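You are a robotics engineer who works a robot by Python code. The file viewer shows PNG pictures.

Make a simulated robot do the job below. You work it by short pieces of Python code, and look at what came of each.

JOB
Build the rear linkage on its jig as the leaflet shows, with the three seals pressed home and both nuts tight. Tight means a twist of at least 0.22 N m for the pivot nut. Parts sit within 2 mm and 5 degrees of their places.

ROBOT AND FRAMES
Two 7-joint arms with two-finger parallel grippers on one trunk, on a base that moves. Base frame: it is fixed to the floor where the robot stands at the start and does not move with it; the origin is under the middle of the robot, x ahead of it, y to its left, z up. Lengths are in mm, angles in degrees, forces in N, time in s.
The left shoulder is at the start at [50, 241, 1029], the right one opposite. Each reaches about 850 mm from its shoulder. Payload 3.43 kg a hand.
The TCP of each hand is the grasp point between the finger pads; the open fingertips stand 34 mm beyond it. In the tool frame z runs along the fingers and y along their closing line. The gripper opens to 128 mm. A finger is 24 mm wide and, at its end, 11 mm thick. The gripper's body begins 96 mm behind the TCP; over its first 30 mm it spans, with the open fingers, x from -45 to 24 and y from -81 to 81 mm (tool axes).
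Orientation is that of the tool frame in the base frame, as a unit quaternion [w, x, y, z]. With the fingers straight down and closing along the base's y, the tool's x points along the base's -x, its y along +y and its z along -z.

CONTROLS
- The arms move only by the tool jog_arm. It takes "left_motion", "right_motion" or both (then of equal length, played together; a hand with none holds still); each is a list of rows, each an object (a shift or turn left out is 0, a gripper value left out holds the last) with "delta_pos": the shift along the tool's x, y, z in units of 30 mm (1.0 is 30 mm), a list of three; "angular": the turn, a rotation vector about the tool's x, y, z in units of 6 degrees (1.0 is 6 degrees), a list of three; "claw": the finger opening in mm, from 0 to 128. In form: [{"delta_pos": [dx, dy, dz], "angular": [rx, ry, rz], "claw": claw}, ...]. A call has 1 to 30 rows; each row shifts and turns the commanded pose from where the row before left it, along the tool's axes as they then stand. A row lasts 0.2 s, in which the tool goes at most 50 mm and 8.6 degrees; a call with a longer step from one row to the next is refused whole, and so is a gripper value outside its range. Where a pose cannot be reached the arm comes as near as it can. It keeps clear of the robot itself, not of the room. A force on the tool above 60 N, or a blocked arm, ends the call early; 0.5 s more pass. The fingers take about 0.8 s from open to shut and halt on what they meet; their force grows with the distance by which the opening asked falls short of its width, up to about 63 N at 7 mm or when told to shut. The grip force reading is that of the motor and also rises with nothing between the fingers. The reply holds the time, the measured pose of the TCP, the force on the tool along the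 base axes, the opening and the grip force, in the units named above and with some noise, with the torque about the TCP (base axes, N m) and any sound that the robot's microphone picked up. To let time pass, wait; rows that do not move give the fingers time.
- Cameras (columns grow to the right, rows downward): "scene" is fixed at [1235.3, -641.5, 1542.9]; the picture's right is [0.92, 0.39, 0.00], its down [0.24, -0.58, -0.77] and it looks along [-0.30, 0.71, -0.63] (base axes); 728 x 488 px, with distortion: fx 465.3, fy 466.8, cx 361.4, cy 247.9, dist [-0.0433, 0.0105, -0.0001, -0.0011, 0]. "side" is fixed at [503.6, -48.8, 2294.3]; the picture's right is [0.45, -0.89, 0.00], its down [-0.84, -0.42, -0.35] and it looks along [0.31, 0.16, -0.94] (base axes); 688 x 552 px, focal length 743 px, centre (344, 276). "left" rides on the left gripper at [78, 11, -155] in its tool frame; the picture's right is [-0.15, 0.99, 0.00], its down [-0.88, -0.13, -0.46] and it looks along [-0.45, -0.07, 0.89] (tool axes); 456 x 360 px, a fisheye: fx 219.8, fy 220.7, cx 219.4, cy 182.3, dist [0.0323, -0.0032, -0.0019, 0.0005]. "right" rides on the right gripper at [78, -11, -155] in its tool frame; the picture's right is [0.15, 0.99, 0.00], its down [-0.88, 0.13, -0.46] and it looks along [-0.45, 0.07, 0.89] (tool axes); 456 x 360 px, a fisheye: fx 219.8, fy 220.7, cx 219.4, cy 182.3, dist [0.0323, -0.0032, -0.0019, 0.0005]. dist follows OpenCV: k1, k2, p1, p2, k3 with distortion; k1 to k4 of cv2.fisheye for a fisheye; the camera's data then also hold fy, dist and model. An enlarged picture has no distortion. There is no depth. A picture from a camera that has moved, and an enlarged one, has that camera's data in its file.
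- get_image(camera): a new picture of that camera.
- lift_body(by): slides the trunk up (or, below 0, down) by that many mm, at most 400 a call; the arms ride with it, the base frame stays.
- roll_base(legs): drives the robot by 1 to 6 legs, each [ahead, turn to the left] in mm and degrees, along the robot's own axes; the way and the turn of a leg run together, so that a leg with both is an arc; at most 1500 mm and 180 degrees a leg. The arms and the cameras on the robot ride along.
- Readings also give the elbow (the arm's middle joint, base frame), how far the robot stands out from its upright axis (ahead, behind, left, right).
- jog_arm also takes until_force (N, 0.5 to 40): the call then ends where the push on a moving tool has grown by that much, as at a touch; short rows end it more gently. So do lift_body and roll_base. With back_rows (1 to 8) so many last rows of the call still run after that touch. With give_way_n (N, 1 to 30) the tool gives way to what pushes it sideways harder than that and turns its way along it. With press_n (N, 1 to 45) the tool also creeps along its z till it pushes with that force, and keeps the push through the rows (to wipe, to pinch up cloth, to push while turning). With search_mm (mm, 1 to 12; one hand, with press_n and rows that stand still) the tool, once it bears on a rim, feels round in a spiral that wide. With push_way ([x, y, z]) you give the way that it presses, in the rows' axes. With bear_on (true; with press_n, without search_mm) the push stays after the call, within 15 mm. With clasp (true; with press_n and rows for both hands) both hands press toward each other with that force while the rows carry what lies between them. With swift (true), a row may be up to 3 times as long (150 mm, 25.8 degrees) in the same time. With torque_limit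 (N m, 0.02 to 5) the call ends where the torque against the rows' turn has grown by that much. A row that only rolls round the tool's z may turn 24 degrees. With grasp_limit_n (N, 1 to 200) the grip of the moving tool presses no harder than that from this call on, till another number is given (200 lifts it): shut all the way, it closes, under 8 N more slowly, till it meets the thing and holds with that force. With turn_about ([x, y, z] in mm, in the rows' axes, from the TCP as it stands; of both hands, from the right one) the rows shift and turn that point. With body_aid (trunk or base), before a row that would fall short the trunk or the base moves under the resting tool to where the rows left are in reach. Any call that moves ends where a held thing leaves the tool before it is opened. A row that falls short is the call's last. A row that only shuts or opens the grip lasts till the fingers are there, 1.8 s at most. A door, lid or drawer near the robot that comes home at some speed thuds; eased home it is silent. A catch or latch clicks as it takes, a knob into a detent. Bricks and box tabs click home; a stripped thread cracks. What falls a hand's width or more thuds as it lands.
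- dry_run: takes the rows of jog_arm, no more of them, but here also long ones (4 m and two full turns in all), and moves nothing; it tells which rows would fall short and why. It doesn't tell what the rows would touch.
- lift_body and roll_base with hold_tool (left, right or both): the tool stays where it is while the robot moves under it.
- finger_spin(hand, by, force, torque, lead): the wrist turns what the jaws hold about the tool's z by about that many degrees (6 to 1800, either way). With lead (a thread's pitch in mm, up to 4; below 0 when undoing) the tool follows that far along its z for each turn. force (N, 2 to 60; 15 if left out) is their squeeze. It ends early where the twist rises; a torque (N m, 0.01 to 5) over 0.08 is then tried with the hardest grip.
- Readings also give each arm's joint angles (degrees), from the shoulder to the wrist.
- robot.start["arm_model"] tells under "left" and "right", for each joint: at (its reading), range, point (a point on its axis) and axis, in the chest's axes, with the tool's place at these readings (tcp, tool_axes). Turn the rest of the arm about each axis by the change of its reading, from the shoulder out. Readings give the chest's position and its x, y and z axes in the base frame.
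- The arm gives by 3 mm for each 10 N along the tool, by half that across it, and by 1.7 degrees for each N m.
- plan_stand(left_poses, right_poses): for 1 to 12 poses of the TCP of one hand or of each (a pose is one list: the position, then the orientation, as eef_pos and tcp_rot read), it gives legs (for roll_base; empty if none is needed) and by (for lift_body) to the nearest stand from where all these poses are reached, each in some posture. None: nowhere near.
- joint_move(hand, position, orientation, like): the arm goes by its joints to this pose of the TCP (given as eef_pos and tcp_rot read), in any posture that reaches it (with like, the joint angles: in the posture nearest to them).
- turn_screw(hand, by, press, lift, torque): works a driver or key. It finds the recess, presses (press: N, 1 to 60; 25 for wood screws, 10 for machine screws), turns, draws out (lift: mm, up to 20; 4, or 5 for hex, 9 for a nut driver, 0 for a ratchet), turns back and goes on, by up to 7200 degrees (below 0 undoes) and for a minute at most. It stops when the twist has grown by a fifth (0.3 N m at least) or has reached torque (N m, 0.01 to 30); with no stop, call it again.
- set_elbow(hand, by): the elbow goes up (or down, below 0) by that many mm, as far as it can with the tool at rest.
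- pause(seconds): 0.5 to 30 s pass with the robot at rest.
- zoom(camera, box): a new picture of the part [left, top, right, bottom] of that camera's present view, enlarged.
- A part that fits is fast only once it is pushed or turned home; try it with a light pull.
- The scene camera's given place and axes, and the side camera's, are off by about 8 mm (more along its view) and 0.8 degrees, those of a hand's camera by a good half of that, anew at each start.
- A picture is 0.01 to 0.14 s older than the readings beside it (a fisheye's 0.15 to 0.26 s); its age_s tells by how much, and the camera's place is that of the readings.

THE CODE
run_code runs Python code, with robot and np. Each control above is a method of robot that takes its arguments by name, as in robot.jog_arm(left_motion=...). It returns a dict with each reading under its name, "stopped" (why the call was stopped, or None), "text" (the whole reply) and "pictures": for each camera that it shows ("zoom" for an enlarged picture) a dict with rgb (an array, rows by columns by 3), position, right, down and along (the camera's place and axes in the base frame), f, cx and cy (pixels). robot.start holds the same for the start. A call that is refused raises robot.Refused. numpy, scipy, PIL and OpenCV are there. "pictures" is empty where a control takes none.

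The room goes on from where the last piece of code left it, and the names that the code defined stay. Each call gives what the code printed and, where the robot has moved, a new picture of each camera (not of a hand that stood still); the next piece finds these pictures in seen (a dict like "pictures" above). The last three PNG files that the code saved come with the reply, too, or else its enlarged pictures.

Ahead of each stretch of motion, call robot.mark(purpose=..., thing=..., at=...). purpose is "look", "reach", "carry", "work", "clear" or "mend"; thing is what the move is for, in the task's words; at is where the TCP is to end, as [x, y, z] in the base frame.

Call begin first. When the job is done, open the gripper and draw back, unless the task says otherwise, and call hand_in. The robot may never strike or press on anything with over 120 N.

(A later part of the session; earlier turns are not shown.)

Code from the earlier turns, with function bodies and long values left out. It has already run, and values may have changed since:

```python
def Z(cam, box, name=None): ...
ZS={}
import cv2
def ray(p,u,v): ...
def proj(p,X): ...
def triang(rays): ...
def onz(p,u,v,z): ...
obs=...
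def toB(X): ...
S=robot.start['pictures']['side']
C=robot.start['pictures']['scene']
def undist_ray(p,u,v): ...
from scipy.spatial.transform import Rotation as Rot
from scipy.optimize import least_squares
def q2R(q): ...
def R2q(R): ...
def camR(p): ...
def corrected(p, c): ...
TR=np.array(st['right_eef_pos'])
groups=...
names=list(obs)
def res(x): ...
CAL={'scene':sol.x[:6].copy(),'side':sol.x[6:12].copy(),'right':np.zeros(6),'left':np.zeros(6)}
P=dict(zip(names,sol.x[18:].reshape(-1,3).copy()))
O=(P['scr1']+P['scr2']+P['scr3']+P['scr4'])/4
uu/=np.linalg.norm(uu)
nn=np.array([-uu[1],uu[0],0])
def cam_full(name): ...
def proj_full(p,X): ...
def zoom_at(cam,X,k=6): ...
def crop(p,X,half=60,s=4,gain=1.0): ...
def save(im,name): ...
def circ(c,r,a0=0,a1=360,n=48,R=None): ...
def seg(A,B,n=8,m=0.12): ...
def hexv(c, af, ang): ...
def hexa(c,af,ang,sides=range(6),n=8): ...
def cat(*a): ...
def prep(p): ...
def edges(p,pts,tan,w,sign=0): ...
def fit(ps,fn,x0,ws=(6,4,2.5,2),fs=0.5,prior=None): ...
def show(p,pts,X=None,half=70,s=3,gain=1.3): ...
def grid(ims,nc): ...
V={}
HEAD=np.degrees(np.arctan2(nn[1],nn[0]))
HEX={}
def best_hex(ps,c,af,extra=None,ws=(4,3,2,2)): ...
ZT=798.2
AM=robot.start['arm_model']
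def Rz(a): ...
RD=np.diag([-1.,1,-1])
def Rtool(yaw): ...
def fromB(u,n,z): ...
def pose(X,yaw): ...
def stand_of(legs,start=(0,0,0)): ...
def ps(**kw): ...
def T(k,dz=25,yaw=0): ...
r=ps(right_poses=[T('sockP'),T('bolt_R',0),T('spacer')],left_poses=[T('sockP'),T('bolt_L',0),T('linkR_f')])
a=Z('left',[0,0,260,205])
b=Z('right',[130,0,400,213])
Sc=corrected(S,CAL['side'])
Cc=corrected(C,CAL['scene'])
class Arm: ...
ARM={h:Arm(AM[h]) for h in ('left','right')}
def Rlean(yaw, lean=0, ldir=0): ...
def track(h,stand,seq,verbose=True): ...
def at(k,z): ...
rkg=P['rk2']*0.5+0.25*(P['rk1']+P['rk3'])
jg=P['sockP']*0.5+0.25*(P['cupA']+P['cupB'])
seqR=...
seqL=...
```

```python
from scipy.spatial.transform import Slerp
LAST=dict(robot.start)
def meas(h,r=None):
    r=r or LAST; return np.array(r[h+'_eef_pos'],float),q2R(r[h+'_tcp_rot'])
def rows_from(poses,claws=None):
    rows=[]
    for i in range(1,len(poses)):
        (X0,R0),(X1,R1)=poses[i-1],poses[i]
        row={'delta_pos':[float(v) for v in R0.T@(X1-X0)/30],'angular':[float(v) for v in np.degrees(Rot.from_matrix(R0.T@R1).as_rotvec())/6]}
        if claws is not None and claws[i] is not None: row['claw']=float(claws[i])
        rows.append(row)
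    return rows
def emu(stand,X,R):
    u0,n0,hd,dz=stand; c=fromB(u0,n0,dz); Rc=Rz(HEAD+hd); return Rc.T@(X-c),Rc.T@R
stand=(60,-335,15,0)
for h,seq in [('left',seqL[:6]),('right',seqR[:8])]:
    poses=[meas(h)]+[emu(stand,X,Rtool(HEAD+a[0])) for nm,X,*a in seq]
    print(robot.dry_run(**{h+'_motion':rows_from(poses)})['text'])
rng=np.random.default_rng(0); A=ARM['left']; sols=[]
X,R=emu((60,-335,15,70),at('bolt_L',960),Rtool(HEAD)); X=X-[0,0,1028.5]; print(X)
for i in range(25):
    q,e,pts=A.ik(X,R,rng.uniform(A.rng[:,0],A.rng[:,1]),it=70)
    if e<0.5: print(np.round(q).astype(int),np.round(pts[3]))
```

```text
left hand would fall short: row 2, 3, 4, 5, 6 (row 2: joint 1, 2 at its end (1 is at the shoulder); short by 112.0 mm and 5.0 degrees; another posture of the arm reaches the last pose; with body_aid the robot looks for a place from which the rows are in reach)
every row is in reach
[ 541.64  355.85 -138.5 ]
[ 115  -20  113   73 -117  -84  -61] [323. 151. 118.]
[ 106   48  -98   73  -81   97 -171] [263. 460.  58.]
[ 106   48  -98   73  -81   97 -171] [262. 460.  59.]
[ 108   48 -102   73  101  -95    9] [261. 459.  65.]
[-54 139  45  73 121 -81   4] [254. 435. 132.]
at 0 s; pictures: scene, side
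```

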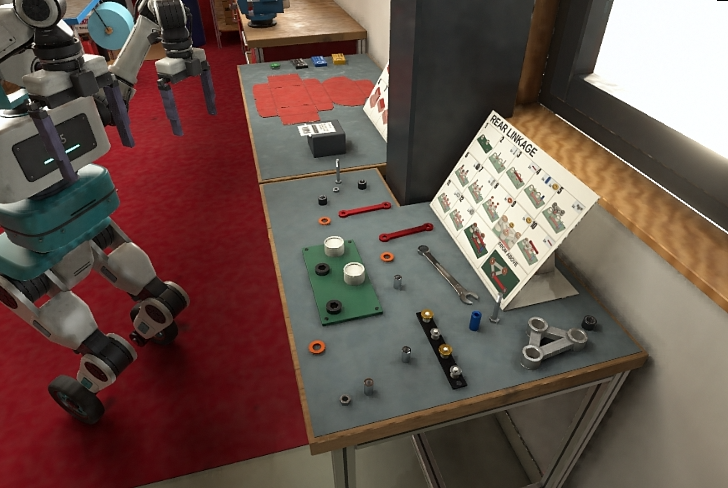

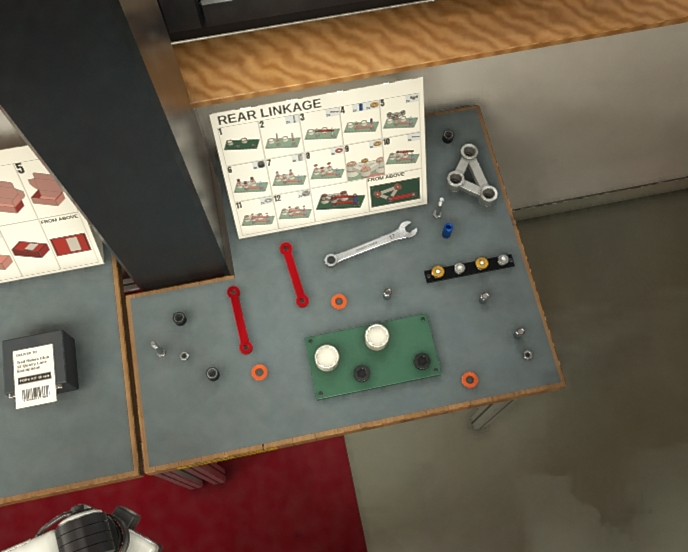

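```python
stand=(60,-338,15,70)
Xr=np.array([470.,330,1020]);Rr=Rtool(-15)
q1,e,pts=A.ik(Xr-[0,0,1028.5],Rr,[108,48,-102,73,101,-95,9],it=60);print(q1,e)
for s_ in np.linspace(0,1,7):
    x,R_,pts,_=A.fk(A.q0+(q1-A.q0)*s_);print(np.round(x+[0,0,1028.5]),R_[:,2],np.round(pts[3]))
tgt=fromB(stand[0],stand[1],0); print(tgt,HEAD+stand[2])
def legs_fn(x): return [[x[0],-x[1]],[x[2],x[1]+HEAD+stand[2]]]
for form in ['S','3']:
    if form=='S':
        f=lambda x:[[x[0],-x[1]],[300,x[1]+HEAD+stand[2]]]
    else:
        f=lambda x:[[150,-x[1]],[x[0],0],[220,x[1]+HEAD+stand[2]]]
    s=least_squares(lambda x:np.array(stand_of(f(x))[:2])-tgt[:2],[300,30]); L=f(s.x); print(form,L)
    st0=(0,0,0)
    for a,t in L:
        for k in (.33,.66,1):
            x,y,h=stand_of([[a*k,t*k]],st0); c=np.array([x,y,0])
            print(np.round(toB(c)[:2]),round(h-HEAD),'L',np.round(toB(c+Rz(h)@Xr)[:2]),'R',np.round(toB(c+Rz(h)@TR)[:2]),'hipL',np.round(toB(c+Rz(h)@[145,115,0])[1]),'hipR',np.round(toB(c+Rz(h)@[145,-115,0])[1]),'kneeR',np.round(toB(c+Rz(h)@[215,-160,0])[:2]))
        st0=stand_of([[a,t]],st0)
    if form=='3': LEGS=L
```

```text
[ 132.27   49.2  -111.28   82.24  115.   -105.28   16.29] 2.842170943040401e-14
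[ 368.  243. 1057.] [ 0.  0. -1.] [139. 434. 226.]
[ 355.  380. 1081.] [ 0.16 -0.15 -0.98] [ 47. 495. 179.]
[ 340.  451. 1039.] [ 0.23 -0.36 -0.9 ] [ 15. 535.  94.]
[366. 442. 981.] [ 0.18 -0.54 -0.82] [ 50. 551.  20.]
[412. 383. 955.] [ 0.04 -0.58 -0.82] [126. 542.  -0.]
[449. 330. 967.] [-0.05 -0.39 -0.92] [196. 511.  47.]
[ 470.  330. 1020.] [ 0.  0. -1.] [215. 464. 140.]
[ 635.94 -196.54    0.  ] 53.510850638041944
S [[np.float64(441.8560892444907), np.float64(-54.413049361602276)], [300, np.float64(107.92389999964422)]]
[-383. -615.] -56 L [-173.  -80.] R [  80. -461.] hipL -439.0 hipR -631.0 kneeR [-115. -630.]
[-251. -555.] -74 L [ 113. -111.] R [ 237. -551.] hipL -405.0 hipR -627.0 kneeR [  -1. -651.]
[-102. -538.] -93 L [ 384. -233.] R [ 362. -690.] hipL -431.0 hipR -661.0 kneeR [ 105. -709.]
[  -8. -513.] -57 L [209.  18.] R [ 457. -366.] hipL -338.0 hipR -532.0 kneeR [ 260. -532.]
[  54. -438.] -22 L [-79. 121.] R [347. -48.] hipL -261.0 hipR -346.0 kneeR [ 282. -297.]
[  60. -338.] 15 L [-380.   31.] R [ 61. 150.] hipL -228.0 hipR -168.0 kneeR [159. -89.]
3 [[150, np.float64(-32.70384232217057)], [np.float64(353.4396132938564), 0], [220, np.float64(86.21469296021252)]]
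[-455. -678.] -49 L [-314. -121.] R [ -15. -467.] hipL -496.0 hipR -670.0 kneeR [-188. -659.]
[-415. -649.] -60 L [-172. -129.] R [  57. -525.] hipL -477.0 hipR -676.0 kneeR [-149. -681.]
[-369. -628.] -71 L [ -30. -164.] R [ 118. -597.] hipL -473.0 hipR -690.0 kneeR [-114. -710.]
[-258. -591.] -71 L [  80. -127.] R [ 228. -560.] hipL -435.0 hipR -653.0 kneeR [  -3. -673.]
[-148. -553.] -71 L [191. -89.] R [ 339. -522.] hipL -397.0 hipR -615.0 kneeR [ 107. -635.]
[ -34. -514.] -71 L [305. -50.] R [ 453. -483.] hipL -359.0 hipR -576.0 kneeR [ 221. -597.]
[  26. -475.] -43 L [103.  94.] R [ 439. -216.] hipL -291.0 hipR -447.0 kneeR [ 290. -426.]
[  60. -412.] -14 L [-143.  125.] R [300.  13.] hipL -243.0 hipR -300.0 kneeR [ 269. -243.]
[  60. -338.] 15 L [-380.   31.] R [ 61. 150.] hipL -228.0 hipR -168.0 kneeR [159. -89.]
at 0 s; pictures: none, as the robot has not moved
```

```python
def upd(r,show_=True):
    global LAST
    LAST=dict(LAST); LAST.update({k:v for k,v in r.items() if k!='pictures'})
    if show_: print(r['text'])
    return r
robot.mark(purpose='reach',thing='left bolt',at=[float(v) for v in at('bolt_L',870)])
r=upd(robot.joint_move(hand='left',position=[float(v) for v in Xr],orientation=R2q(Rr),like=[float(v) for v in q1]))
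```

```text
time: 5.3
left_eef_pos: [471.1, 329.9, 1019.8]
left_tcp_rot: [0.001, 0.13, 0.991, 0.0]
left_wrist_force: [-0.1, -0.7, -0.2]
left_torque: [0.0, 0.0, -0.02]
left_width: 128.2
left_grasp_force: 0.1
left_joint angles: [128.2, 50.1, -104.8, 82.4, 112.0, -107.8, 17.7]
left_elbow: [220.2, 470.0, 1154.9]
right_eef_pos: [470.9, -127.4, 1154.1]
right_tcp_rot: [0.0, 0.0, 1.0, 0.0]
right_wrist_force: [-0.6, 0.4, -0.5]
right_torque: [0.0, 0.01, 0.01]
right_width: 128.2
right_grasp_force: 0.0
right_joint angles: [137.6, 12.9, -106.1, 51.7, -50.0, 114.9, -138.8]
right_elbow: [261.5, -294.1, 1253.1]
trunk travel left (down, up): [-200.0, 201.0]
robot x, y, heading: [-2.4, 3.9, 0.2]
stands out: [520.0, 280.0, 533.0, 363.0]
chest position: [0.4, 0.1, 1028.4]
chest axes: [[1.0, 0.0, -0.0001], [0.0, 1.0, -0.0001], [0.0001, 0.0001, 1.0]]
at 5 s; pictures: scene, left, side
```

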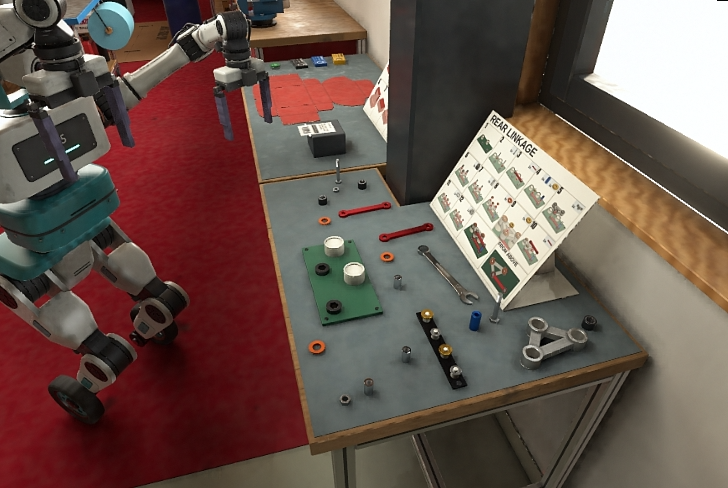

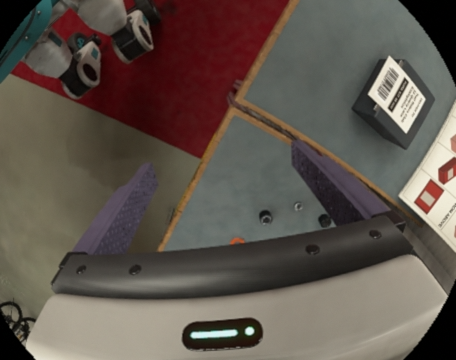

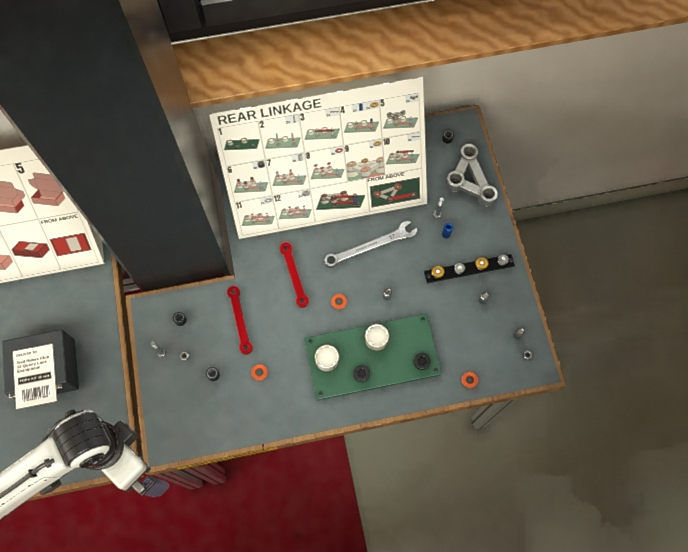

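```python
SHOT=[]
def hzoom(h,box):
    raw=Z(h,[float(b) for b in box]); raw['hand']=h; raw['tcp']=meas(h); raw['width']=LAST[h+'_width']; return raw
SHOT.append(hzoom('left',[225,150,345,245]))
r=upd(robot.lift_body(by=70),False); print(r['chest position'],r['left_eef_pos'])
r=upd(robot.roll_base(legs=[[150,-32.7],[353,0]]))
print(stand_of([[150,-32.7],[353,0]]))
```

```text
[-0.6, -0.0, 1096.2] [469.5, 329.1, 1090.3]
time: 10.4
left_eef_pos: [1010.2, -208.8, 1088.5]
left_tcp_rot: [-0.002, 0.406, 0.914, 0.001]
left_wrist_force: [-0.1, 0.5, 0.1]
left_torque: [0.04, 0.04, -0.02]
left_width: 128.2
left_grasp_force: 0.1
left_joint angles: [129.1, 49.6, -106.1, 81.7, 112.9, -107.8, 16.9]
left_elbow: [875.1, 38.0, 1227.2]
right_eef_pos: [765.7, -594.6, 1222.8]
right_tcp_rot: [0.0, 0.282, 0.959, 0.0]
right_wrist_force: [0.1, -0.2, -0.6]
right_torque: [-0.01, 0.02, -0.03]
right_width: 128.2
right_grasp_force: 0.0
right_joint angles: [137.3, 12.6, -105.3, 50.7, -50.6, 115.7, -138.9]
right_elbow: [498.9, -616.7, 1319.6]
trunk travel left (down, up): [-267.0, 134.0]
robot x, y, heading: [435.3, -236.0, -32.5]
stands out: [522.0, 280.0, 532.0, 360.0]
chest position: [437.2, -232.4, 1096.2]
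chest axes: [[0.8418, -0.5398, -0.0014], [0.5398, 0.8418, -0.0001], [0.0012, -0.0007, 1.0]]
(np.float64(439.04179357790713), np.float64(-232.35971061880747), -32.7)
at 10 s; pictures: scene, right, left, side, 143_zoom.png
```

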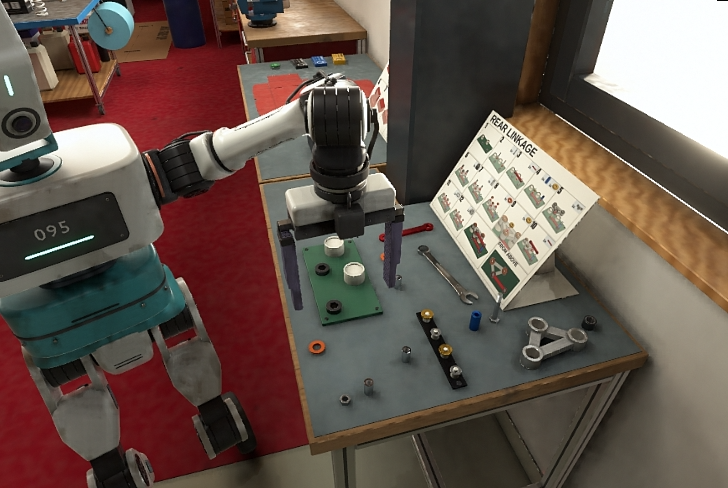

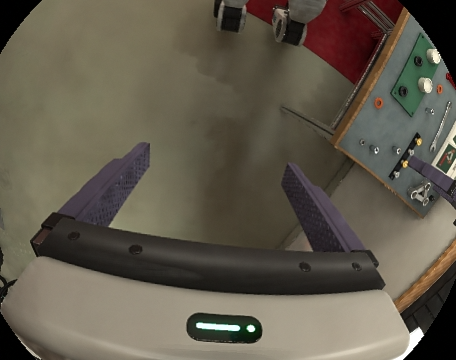

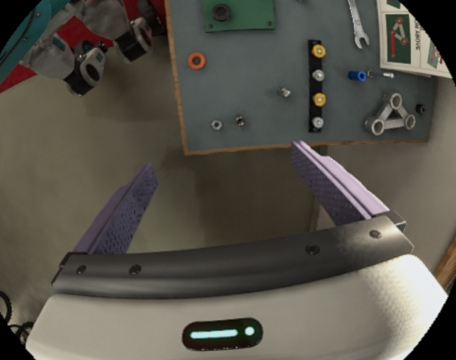

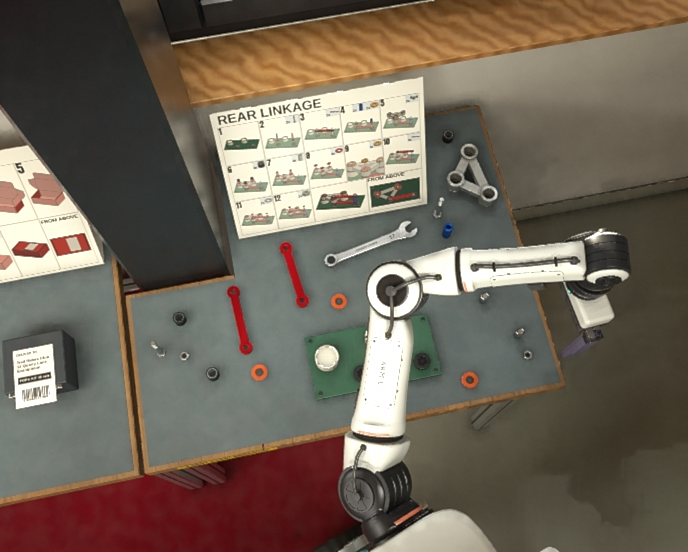

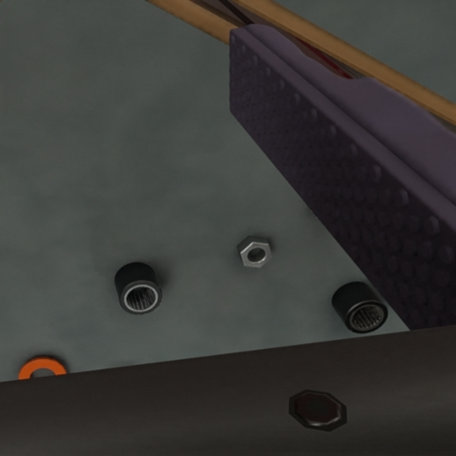

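```python
SHOT.append(hzoom('left',[175,30,305,140]))
SHOT.append(hzoom('left',[290,30,420,140]))
SHOT.append(hzoom('right',[350,40,456,200]))
SHOT.append(zoom_at('scene',np.array(LAST['left_eef_pos'])-[0,0,34],4))
c0=np.array(LAST['chest position']);h0=np.degrees(np.arctan2(LAST['chest axes'][0][1],LAST['chest axes'][0][0]))
print(toB(np.array([*stand_of([[220,86.2]],(c0[0],c0[1],h0))[:2],0])),h0+86.2-HEAD)
r=upd(robot.roll_base(legs=[[220,86.2]]))
print(toB(np.array(r['chest position'])),toB(np.array(r['left_eef_pos'])),toB(np.array(r['right_eef_pos'])))
```

```text
[  58.38 -339.53    0.  ] 15.019331560345641
time: 14.5
left_eef_pos: [661.6, 375.0, 1089.4]
left_tcp_rot: [-0.001, -0.316, 0.949, 0.0]
left_wrist_force: [0.1, -0.2, -0.8]
left_torque: [-0.01, 0.02, 0.0]
left_width: 128.2
left_grasp_force: 0.1
left_joint angles: [129.0, 49.7, -105.9, 81.9, 112.8, -107.7, 17.0]
left_elbow: [403.0, 262.3, 1225.9]
right_eef_pos: [1022.8, 95.1, 1222.6]
right_tcp_rot: [0.0, -0.439, 0.898, 0.0]
right_wrist_force: [0.3, -0.5, -0.4]
right_torque: [0.02, 0.02, 0.02]
right_width: 128.2
right_grasp_force: 0.1
right_joint angles: [137.3, 12.7, -105.3, 51.0, -50.7, 115.6, -138.8]
right_elbow: [1021.2, -173.2, 1316.5]
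trunk travel left (down, up): [-267.0, 134.0]
robot x, y, heading: [632.6, -195.4, 52.0]
stands out: [519.0, 280.0, 532.0, 361.0]
chest position: [631.0, -198.9, 1096.2]
chest axes: [[0.615, 0.7885, 0.0001], [-0.7885, 0.615, 0.0003], [0.0002, -0.0003, 1.0]]
[  58.77 -343.33 1096.2 ] [-371.24   37.96 1089.4 ] [  72.68  146.31 1222.6 ]
at 14 s; pictures: scene, right, left, side, 148_zoom.png, 149_zoom.png, 150_zoom.png
```

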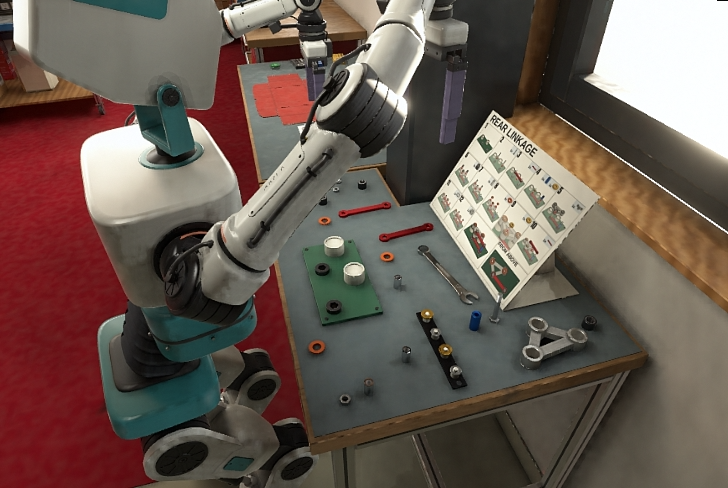

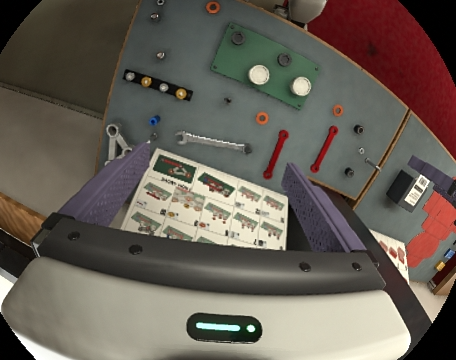

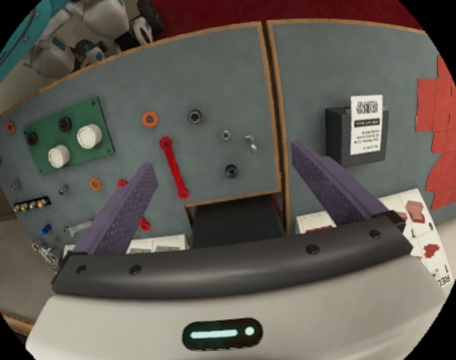

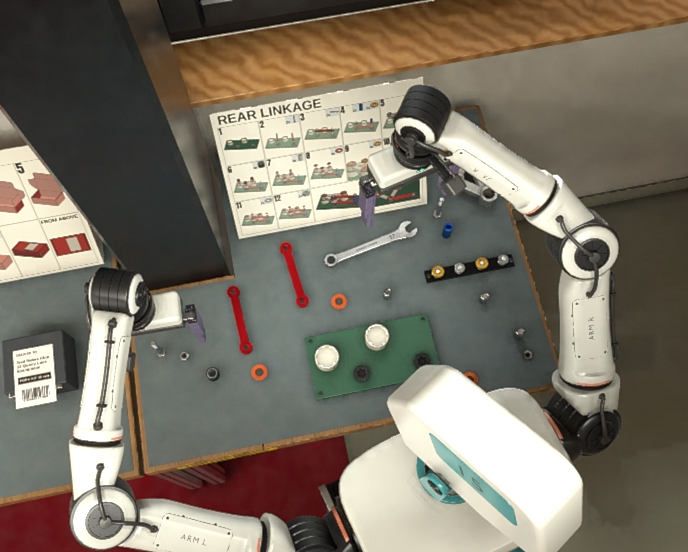

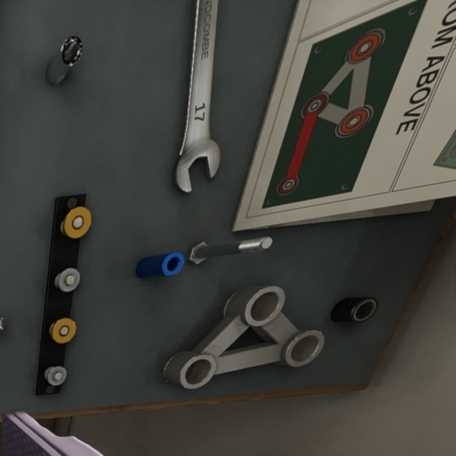

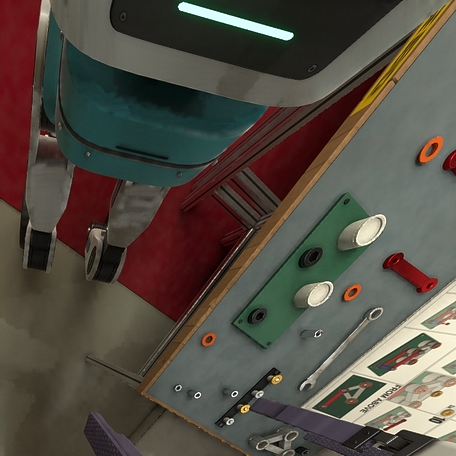

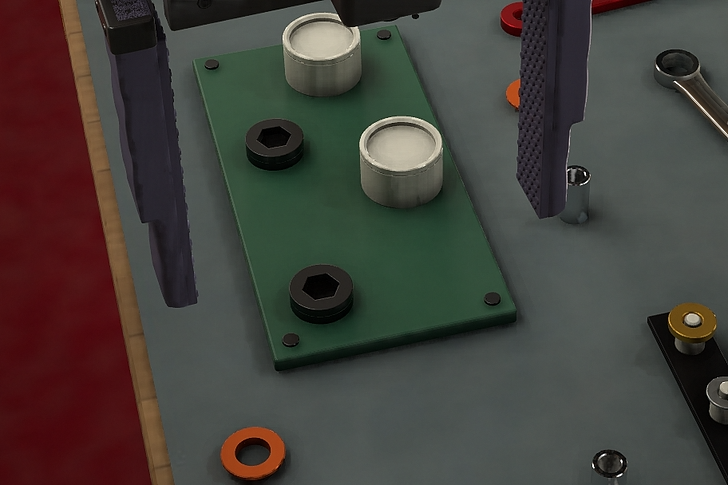

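```python
for h in ('left','right'):
    X,R=meas(h)
    for i in range(4):
        p=robot.get_image(camera=h)['pictures'][h]
        print(h,np.round(p['position'],2),np.array2string(np.r_[p['right'],p['along']],precision=4),R.T@(p['position']-X))
print(np.array2string(R.T@camR(p),precision=4))
S0={h:robot.get_image(camera=h)['pictures'][h] for h in ('left','right')}
def hcam(h): return robot.get_image(camera=h)['pictures'][h]
def hz_at(h,X,half=35,full=None):
    full=full or hcam(h); p=corrected(full,CAL[h]); u,v=proj_full(p,X)
    u=np.clip(u,half,456-half);v=np.clip(v,half,360-half)
    raw=hzoom(h,[u-half,v-half,u+half,v+half]); q=corrected(raw,CAL[h]); q['raw']=raw; q['cam']=h
    return q
NEW=[]
for h,cs in [('left',[(P['nut_L']+P['bear_L1'])/2,(P['seal_L']+P['linkL_n'])/2,(P['sockP']+P['cupB'])/2]),('right',[P['sockP'],P['sockQ'],P['wash1'],P['seal_mid'],P['bear_L1'],P['sleeve_R2']])]:
    for c in cs: NEW.append(hz_at(h,c,45,S0[h]))
def overlay(p,keys=None):
    im=np.ascontiguousarray(p['rgb'].copy())
    for k in keys or names:
        if (P[k]-p['position'])@p['along']>20:
            u,v=proj(p,P[k]); 
            if 0<u<im.shape[1] and 0<v<im.shape[0]: cv2.drawMarker(im,(int(round(u)),int(round(v))),(0,255,0),cv2.MARKER_CROSS,7)
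    return im
save(grid([overlay(p) for p in NEW+SHOT[:3]],4),'a.png')
print([(round(p['f']),p['rgb'].shape) for p in NEW])
```

```text
left [ 592.6  336.9 1245.9] [-0.476   0.8794  0.0011  0.4005  0.2178 -0.89  ] [  78.36   10.97 -156.34]
left [ 592.6  336.9 1245.9] [-0.476   0.8794  0.0011  0.4005  0.2178 -0.89  ] [  78.36   10.97 -156.34]
left [ 592.6  336.9 1245.9] [-0.476   0.8794  0.0011  0.4005  0.2178 -0.89  ] [  78.36   10.97 -156.34]
left [ 592.6  336.9 1245.9] [-0.476   0.8794  0.0011  0.4005  0.2178 -0.89  ] [  78.36   10.97 -156.34]
right [ 984.9   27.2 1378.3] [-0.8695  0.494   0.0014  0.2245  0.3977 -0.8897] [  76.86  -11.8  -155.7 ]
right [ 984.9   27.2 1378.3] [-0.8695  0.494   0.0014  0.2245  0.3977 -0.8897] [  76.86  -11.8  -155.7 ]
right [ 984.9   27.2 1378.3] [-0.8695  0.494   0.0014  0.2245  0.3977 -0.8897] [  76.86  -11.8  -155.7 ]
right [ 984.9   27.2 1378.3] [-0.8695  0.494   0.0014  0.2245  0.3977 -0.8897] [  76.86  -11.8  -155.7 ]
[[ 0.1442 -0.8804 -0.4517]
 [ 0.9895  0.1277  0.0671]
 [-0.0014 -0.4567  0.8896]]
[(1017, (456, 456, 3)), (948, (456, 456, 3)), (564, (456, 456, 3)), (687, (456, 456, 3)), (704, (456, 456, 3)), (827, (456, 456, 3)), (954, (456, 456, 3)), (627, (456, 456, 3)), (621, (456, 456, 3))]
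at 14 s; pictures: a.png
```

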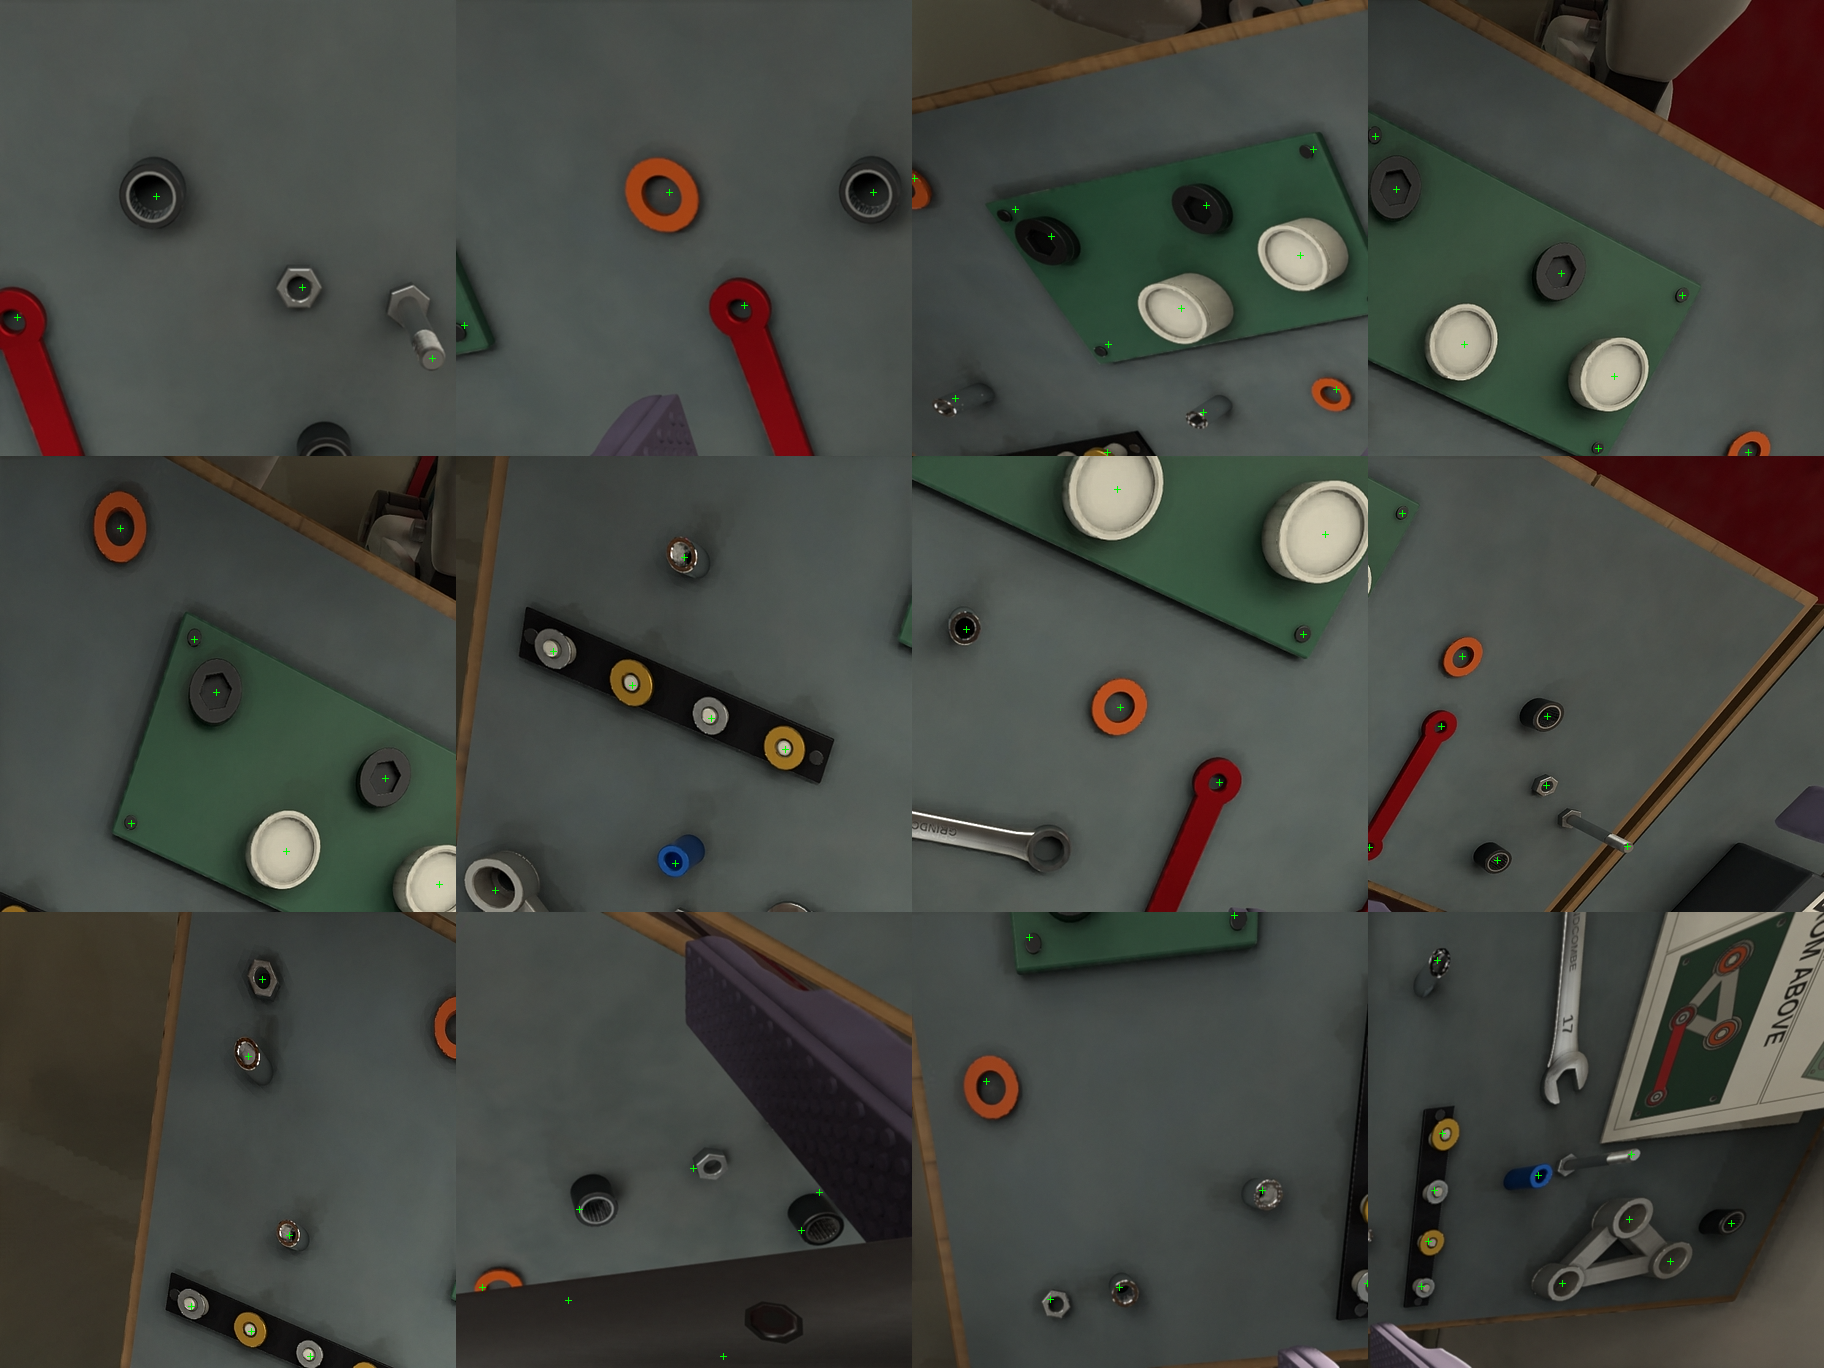

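```python
RING={'cup':(23.55,),'seal':(16.05,8.8),'rk':(18.95,13.2),'gold':(12.53,),'wash':(10.6,),'spacer':(9.93,5.4),'bear':(8.7,),'sleeve':(7.97,),'link':(13.97,5.4),'scr':(4.3,)}
def model(k,c):
    if k.startswith('sock'): return cat(hexa(c,17.76,HEAD+30),circ(c,17.0,n=32))
    if k.startswith('nut'): return hexa(c,16.9,HEX[k][4])
    for pre,rs in RING.items():
        if k.startswith(pre): return cat(*[circ(c,r,n=40) for r in rs])
def gradimg(p):
    if 'gx' not in p:
        g=prep(p); p['gy'],p['gx']=np.gradient(g,axis=(0,1))
    return p['gx'],p['gy']
def coarse(p,pts,tan,rad):
    gx,gy=gradimg(p); uv=proj(p,pts); t=proj(p,pts+0.05*tan)-uv; t/=np.linalg.norm(t,axis=1)[:,None]
    H,W=gx.shape[:2]; d=np.arange(-rad,rad+1); DU,DV=np.meshgrid(d,d)
    U=np.clip(np.round(uv[:,0]).astype(int)[:,None,None]+DU,0,W-1);Vv=np.clip(np.round(uv[:,1]).astype(int)[:,None,None]+DV,0,H-1)
    G=np.linalg.norm(gx[Vv,U]*(-t[:,1])[:,None,None,None]+gy[Vv,U]*t[:,0][:,None,None,None],axis=-1)
    sc=np.sqrt(G).mean(0); i=np.unravel_index(np.argmax(sc),sc.shape)
    return np.array([DU[i],DV[i]],float),sc[i]
def locate(p,mk,c,rad=15,ws=(3,2,2)):
    c=np.array(c,float); z=c[2]
    if rad:
        d,sc=coarse(p,*mk(c),rad); c=onz(p,*(proj(p,c)+d),z)
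    x,e,n=fit(p,lambda x,p_:mk(np.r_[x,z]),c[:2],ws=ws)
    return np.r_[x,z],e,n/len(mk(c)[0])
OBS=[]  # (raw, cam, poseid, key, uv)
def add_obs(p,cam,pid,keys=None,rad=15,skip=()):
    q=corrected(p.get('raw',p),CAL[cam]); raw=p.get('raw',p); H,W=q['rgb'].shape[:2]; out=[]
    for k in keys or names:
        if k in skip or model(k,P[k]) is None or (P[k]-q['position'])@q['along']<50: continue
        uv=proj(q,model(k,P[k])[0])
        if uv.min()<-3 or uv[:,0].max()>W+3 or uv[:,1].max()>H+3: continue
        c,e,fr=locate(q,lambda c:model(k,c),P[k],rad)
        if fr>0.7 and e<0.6:
            OBS.append((raw,cam,pid,k,proj(q,c))); out.append(model(k,c)[0])
    im=np.ascontiguousarray(q['rgb'].copy())
    for pts in out:
        for u,v in proj(q,pts): cv2.circle(im,(int(round(u*8)),int(round(v*8))),5,(0,255,0),-1,cv2.LINE_AA,3)
    return im
for k in names:
    for p,cam in zip(V[k],('side','scene')): add_obs(p,cam,cam,[k],rad=2)
ims=[add_obs(p,p['cam'],p['cam']+'2',rad=13 if p['cam']=='left' else 4,skip=['scr1','scr2','scr3','scr4']) for p in NEW]
ims+=[add_obs(SHOT[0],'left','left0',['bear_L1','bear_L2','nut_L'],rad=25),add_obs(SHOT[1],'left','left1',rad=9),add_obs(SHOT[2],'left','left1',rad=7)]
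add_obs(SHOT[3],'right','right1',['cupA','cupB','seal_R','seal_L','seal_mid','sockP','sockQ'],rad=5)
save(grid(ims,4),'a.png');print(len(OBS))
```

```text
124
at 14 s; pictures: a.png
```

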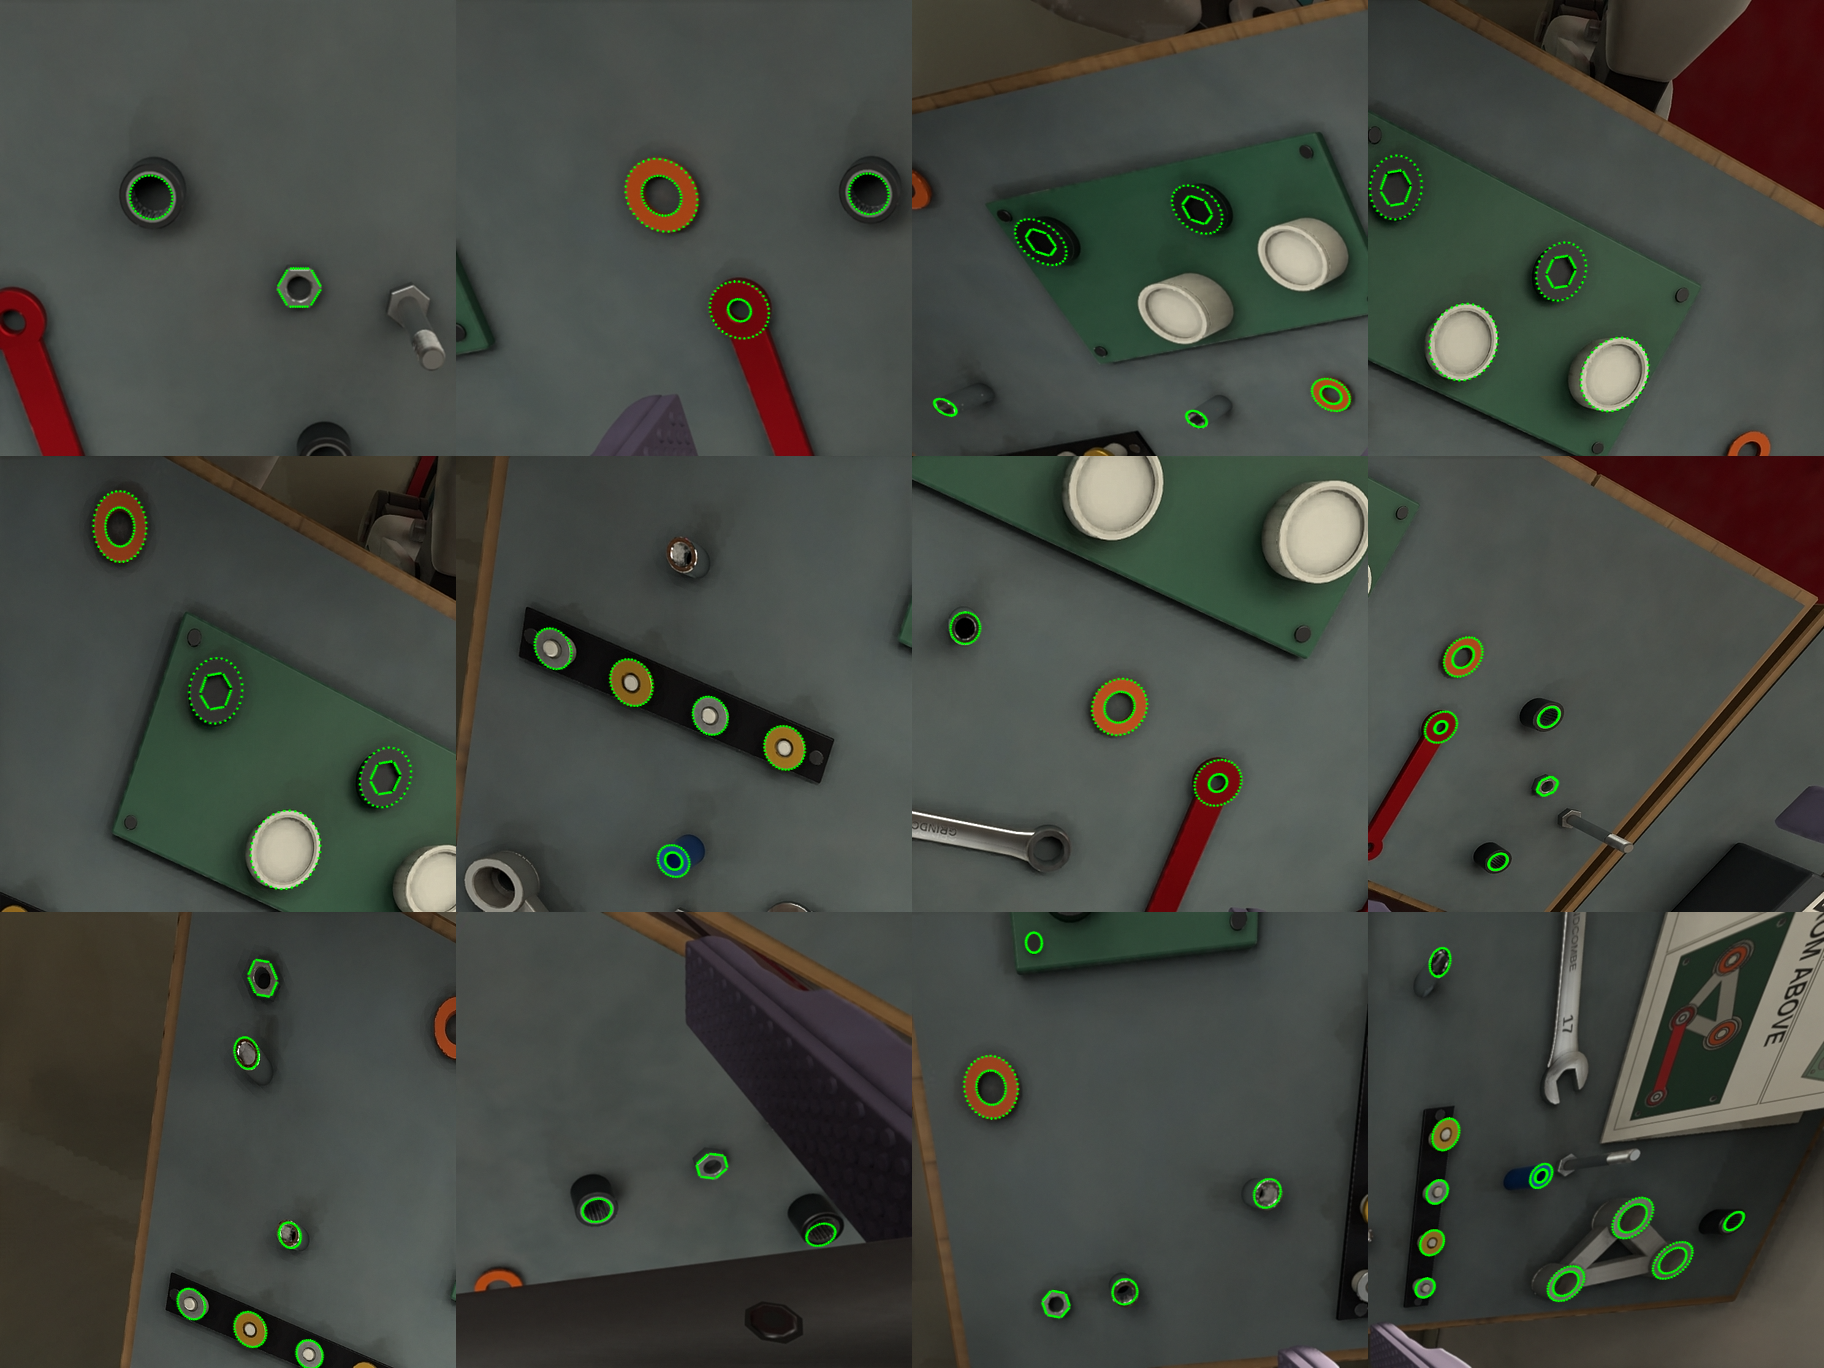

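```python
for k,o in obs.items():
    if k.startswith('bolt'):
        for n,u,v in o:
            if n[0]!='r': OBS.append((ZS[n],{'s':'scene','t':'side'}[n[0]],{'s':'scene','t':'side'}[n[0]],k,np.array([u,v])))
cams=['scene','side','left','right']
def BA(sp=0.3,sr=0.05,extra=None,verbose=True):
    global P
    pids=sorted({o[2] for o in OBS if o[2] not in ('scene','side')})
    Rs=np.array([camR(o[0]) for o in OBS]);Ps=np.array([o[0]['position'] for o in OBS],float)
    F=np.array([[o[0]['f'],o[0]['cx'],o[0]['cy']] for o in OBS]);UV=np.array([o[4] for o in OBS])
    ci=np.array([cams.index(o[1]) for o in OBS]);pi=np.array([pids.index(o[2]) if o[2] in pids else -1 for o in OBS]);ki=np.array([names.index(o[3]) for o in OBS])
    nP=len(pids)
    def rs(x):
        c=x[:24].reshape(4,6);d=np.vstack([x[24:24+6*nP].reshape(-1,6),np.zeros(6)]);X=x[24+6*nP:].reshape(-1,3)
        cc=c[ci]+d[pi]
        R2=Rs@Rot.from_rotvec(np.radians(cc[:,:3])).as_matrix();p2=Ps+np.einsum('nij,nj->ni',Rs,cc[:,3:])
        y=np.einsum('nji,nj->ni',R2,X[ki]-p2)
        r=[((F[:,1:]+F[:,:1]*y[:,:2]/y[:,2:]-UV)/0.5).ravel()]
        for g in groups:
            z=X[[names.index(k) for k in g],2]; r.append((z-z.mean())/0.15)
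        r+=[(c[:2]/[.6,.6,.6,6,6,10]).ravel(),(c[2:]/[.35,.35,.35,3.5,3.5,5]).ravel(),(d[:-1]/[sr,sr,sr,sp,sp,sp]).ravel()]
        if extra: r.append(extra(c))
        return np.concatenate(r)
    x0=np.r_[np.concatenate([CAL[c] for c in cams]),np.zeros(6*nP),np.concatenate([P[k] for k in names])]
    s=least_squares(rs,x0,loss='soft_l1',x_scale='jac',max_nfev=60)
    for i,c in enumerate(cams): CAL[c]=s.x[6*i:6*i+6].copy()
    Pn=dict(zip(names,s.x[24+6*nP:].reshape(-1,3).copy()))
    if verbose:
        sd=np.sqrt(np.diag(np.linalg.inv(s.jac.T@s.jac)))
        for i,c in enumerate(cams): print(c,CAL[c],'+-',sd[6*i:6*i+6])
        for i,p_ in enumerate(pids): print(p_,s.x[24+6*i:30+6*i])
        e=s.fun[:2*len(OBS)].reshape(-1,2)*0.5; print('rms px',np.sqrt((e**2).mean()),'median',np.median(np.abs(e)),[(o[2],o[3],np.round(x,1)) for o,x in zip(OBS,e) if np.abs(x).max()>1.5])
        print('shift',Pn['sockP']-P['sockP'],Pn['bolt_L']-P['bolt_L'],Pn['bear_R']-P['bear_R'])
    P=Pn
BA()
FZ={}
ims=[]
for h in ('left','right'):
    X,R=meas(h)
    for sg in (-1,1):
        p=hz_at(h,X+R@[0,sg*64,20],32,S0[h]); FZ[h,sg]=p
        pts=np.vstack([seg([-12,sg*64,34],[12,sg*64,34],12,0)[0],seg([12,sg*64,34],[12,sg*64,-10],20,0)[0],seg([-12,sg*64,34],[-12,sg*64,-10],20,0)[0]])
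        im=np.ascontiguousarray((255*(p['rgb']/255.)**(1/1.6)).astype(np.uint8)); im=cv2.resize(im,None,fx=1.5,fy=1.5,interpolation=cv2.INTER_CUBIC)
        for u,v in (proj(p,X+pts@R.T)+0.5)*1.5-0.5: cv2.circle(im,(int(round(u*8)),int(round(v*8))),8,(0,255,0),-1,cv2.LINE_AA,3)
        ims.append(im)
save(grid(ims,2),'a.png')
```

```text
scene [  0.47  -0.19   0.36 -11.65  15.98  -4.89] +- [0.04 0.09 0.07 1.8  3.36 2.9 ]
side [-0.07  0.13  0.41 10.5  -3.59 -7.1 ] +- [0.08 0.11 0.1  2.88 2.66 3.98]
left [ 0.32 -0.09  1.08 -5.79  7.36  6.67] +- [0.13 0.07 0.1  0.88 2.21 3.75]
right [ 0.04 -0.47  0.26 -6.41 -0.78 -1.84] +- [0.09 0.08 0.1  1.22 2.08 3.73]
left0 [ 0.01 -0.07 -0.01 -0.15 -0.01  0.1 ]
left1 [-0.    0.02  0.01  0.03  0.1  -0.22]
left2 [-0.    0.03  0.01  0.09 -0.06  0.11]
right1 [ 0.02  0.02 -0.    0.04 -0.04 -0.05]
right2 [-0.01 -0.02  0.01 -0.06  0.04  0.04]
rms px 0.42609124219555955 median 0.0959833737195197 [('side', 'sleeve_mid', array([0.5, 1.5])), ('left0', 'bear_L2', array([-0.1, -5. ]))]
shift [ 7.04 -5.58 -2.64] [10.41 -1.42 -1.7 ] [ 11.23 -11.35  -2.07]
at 14 s; pictures: a.png
```

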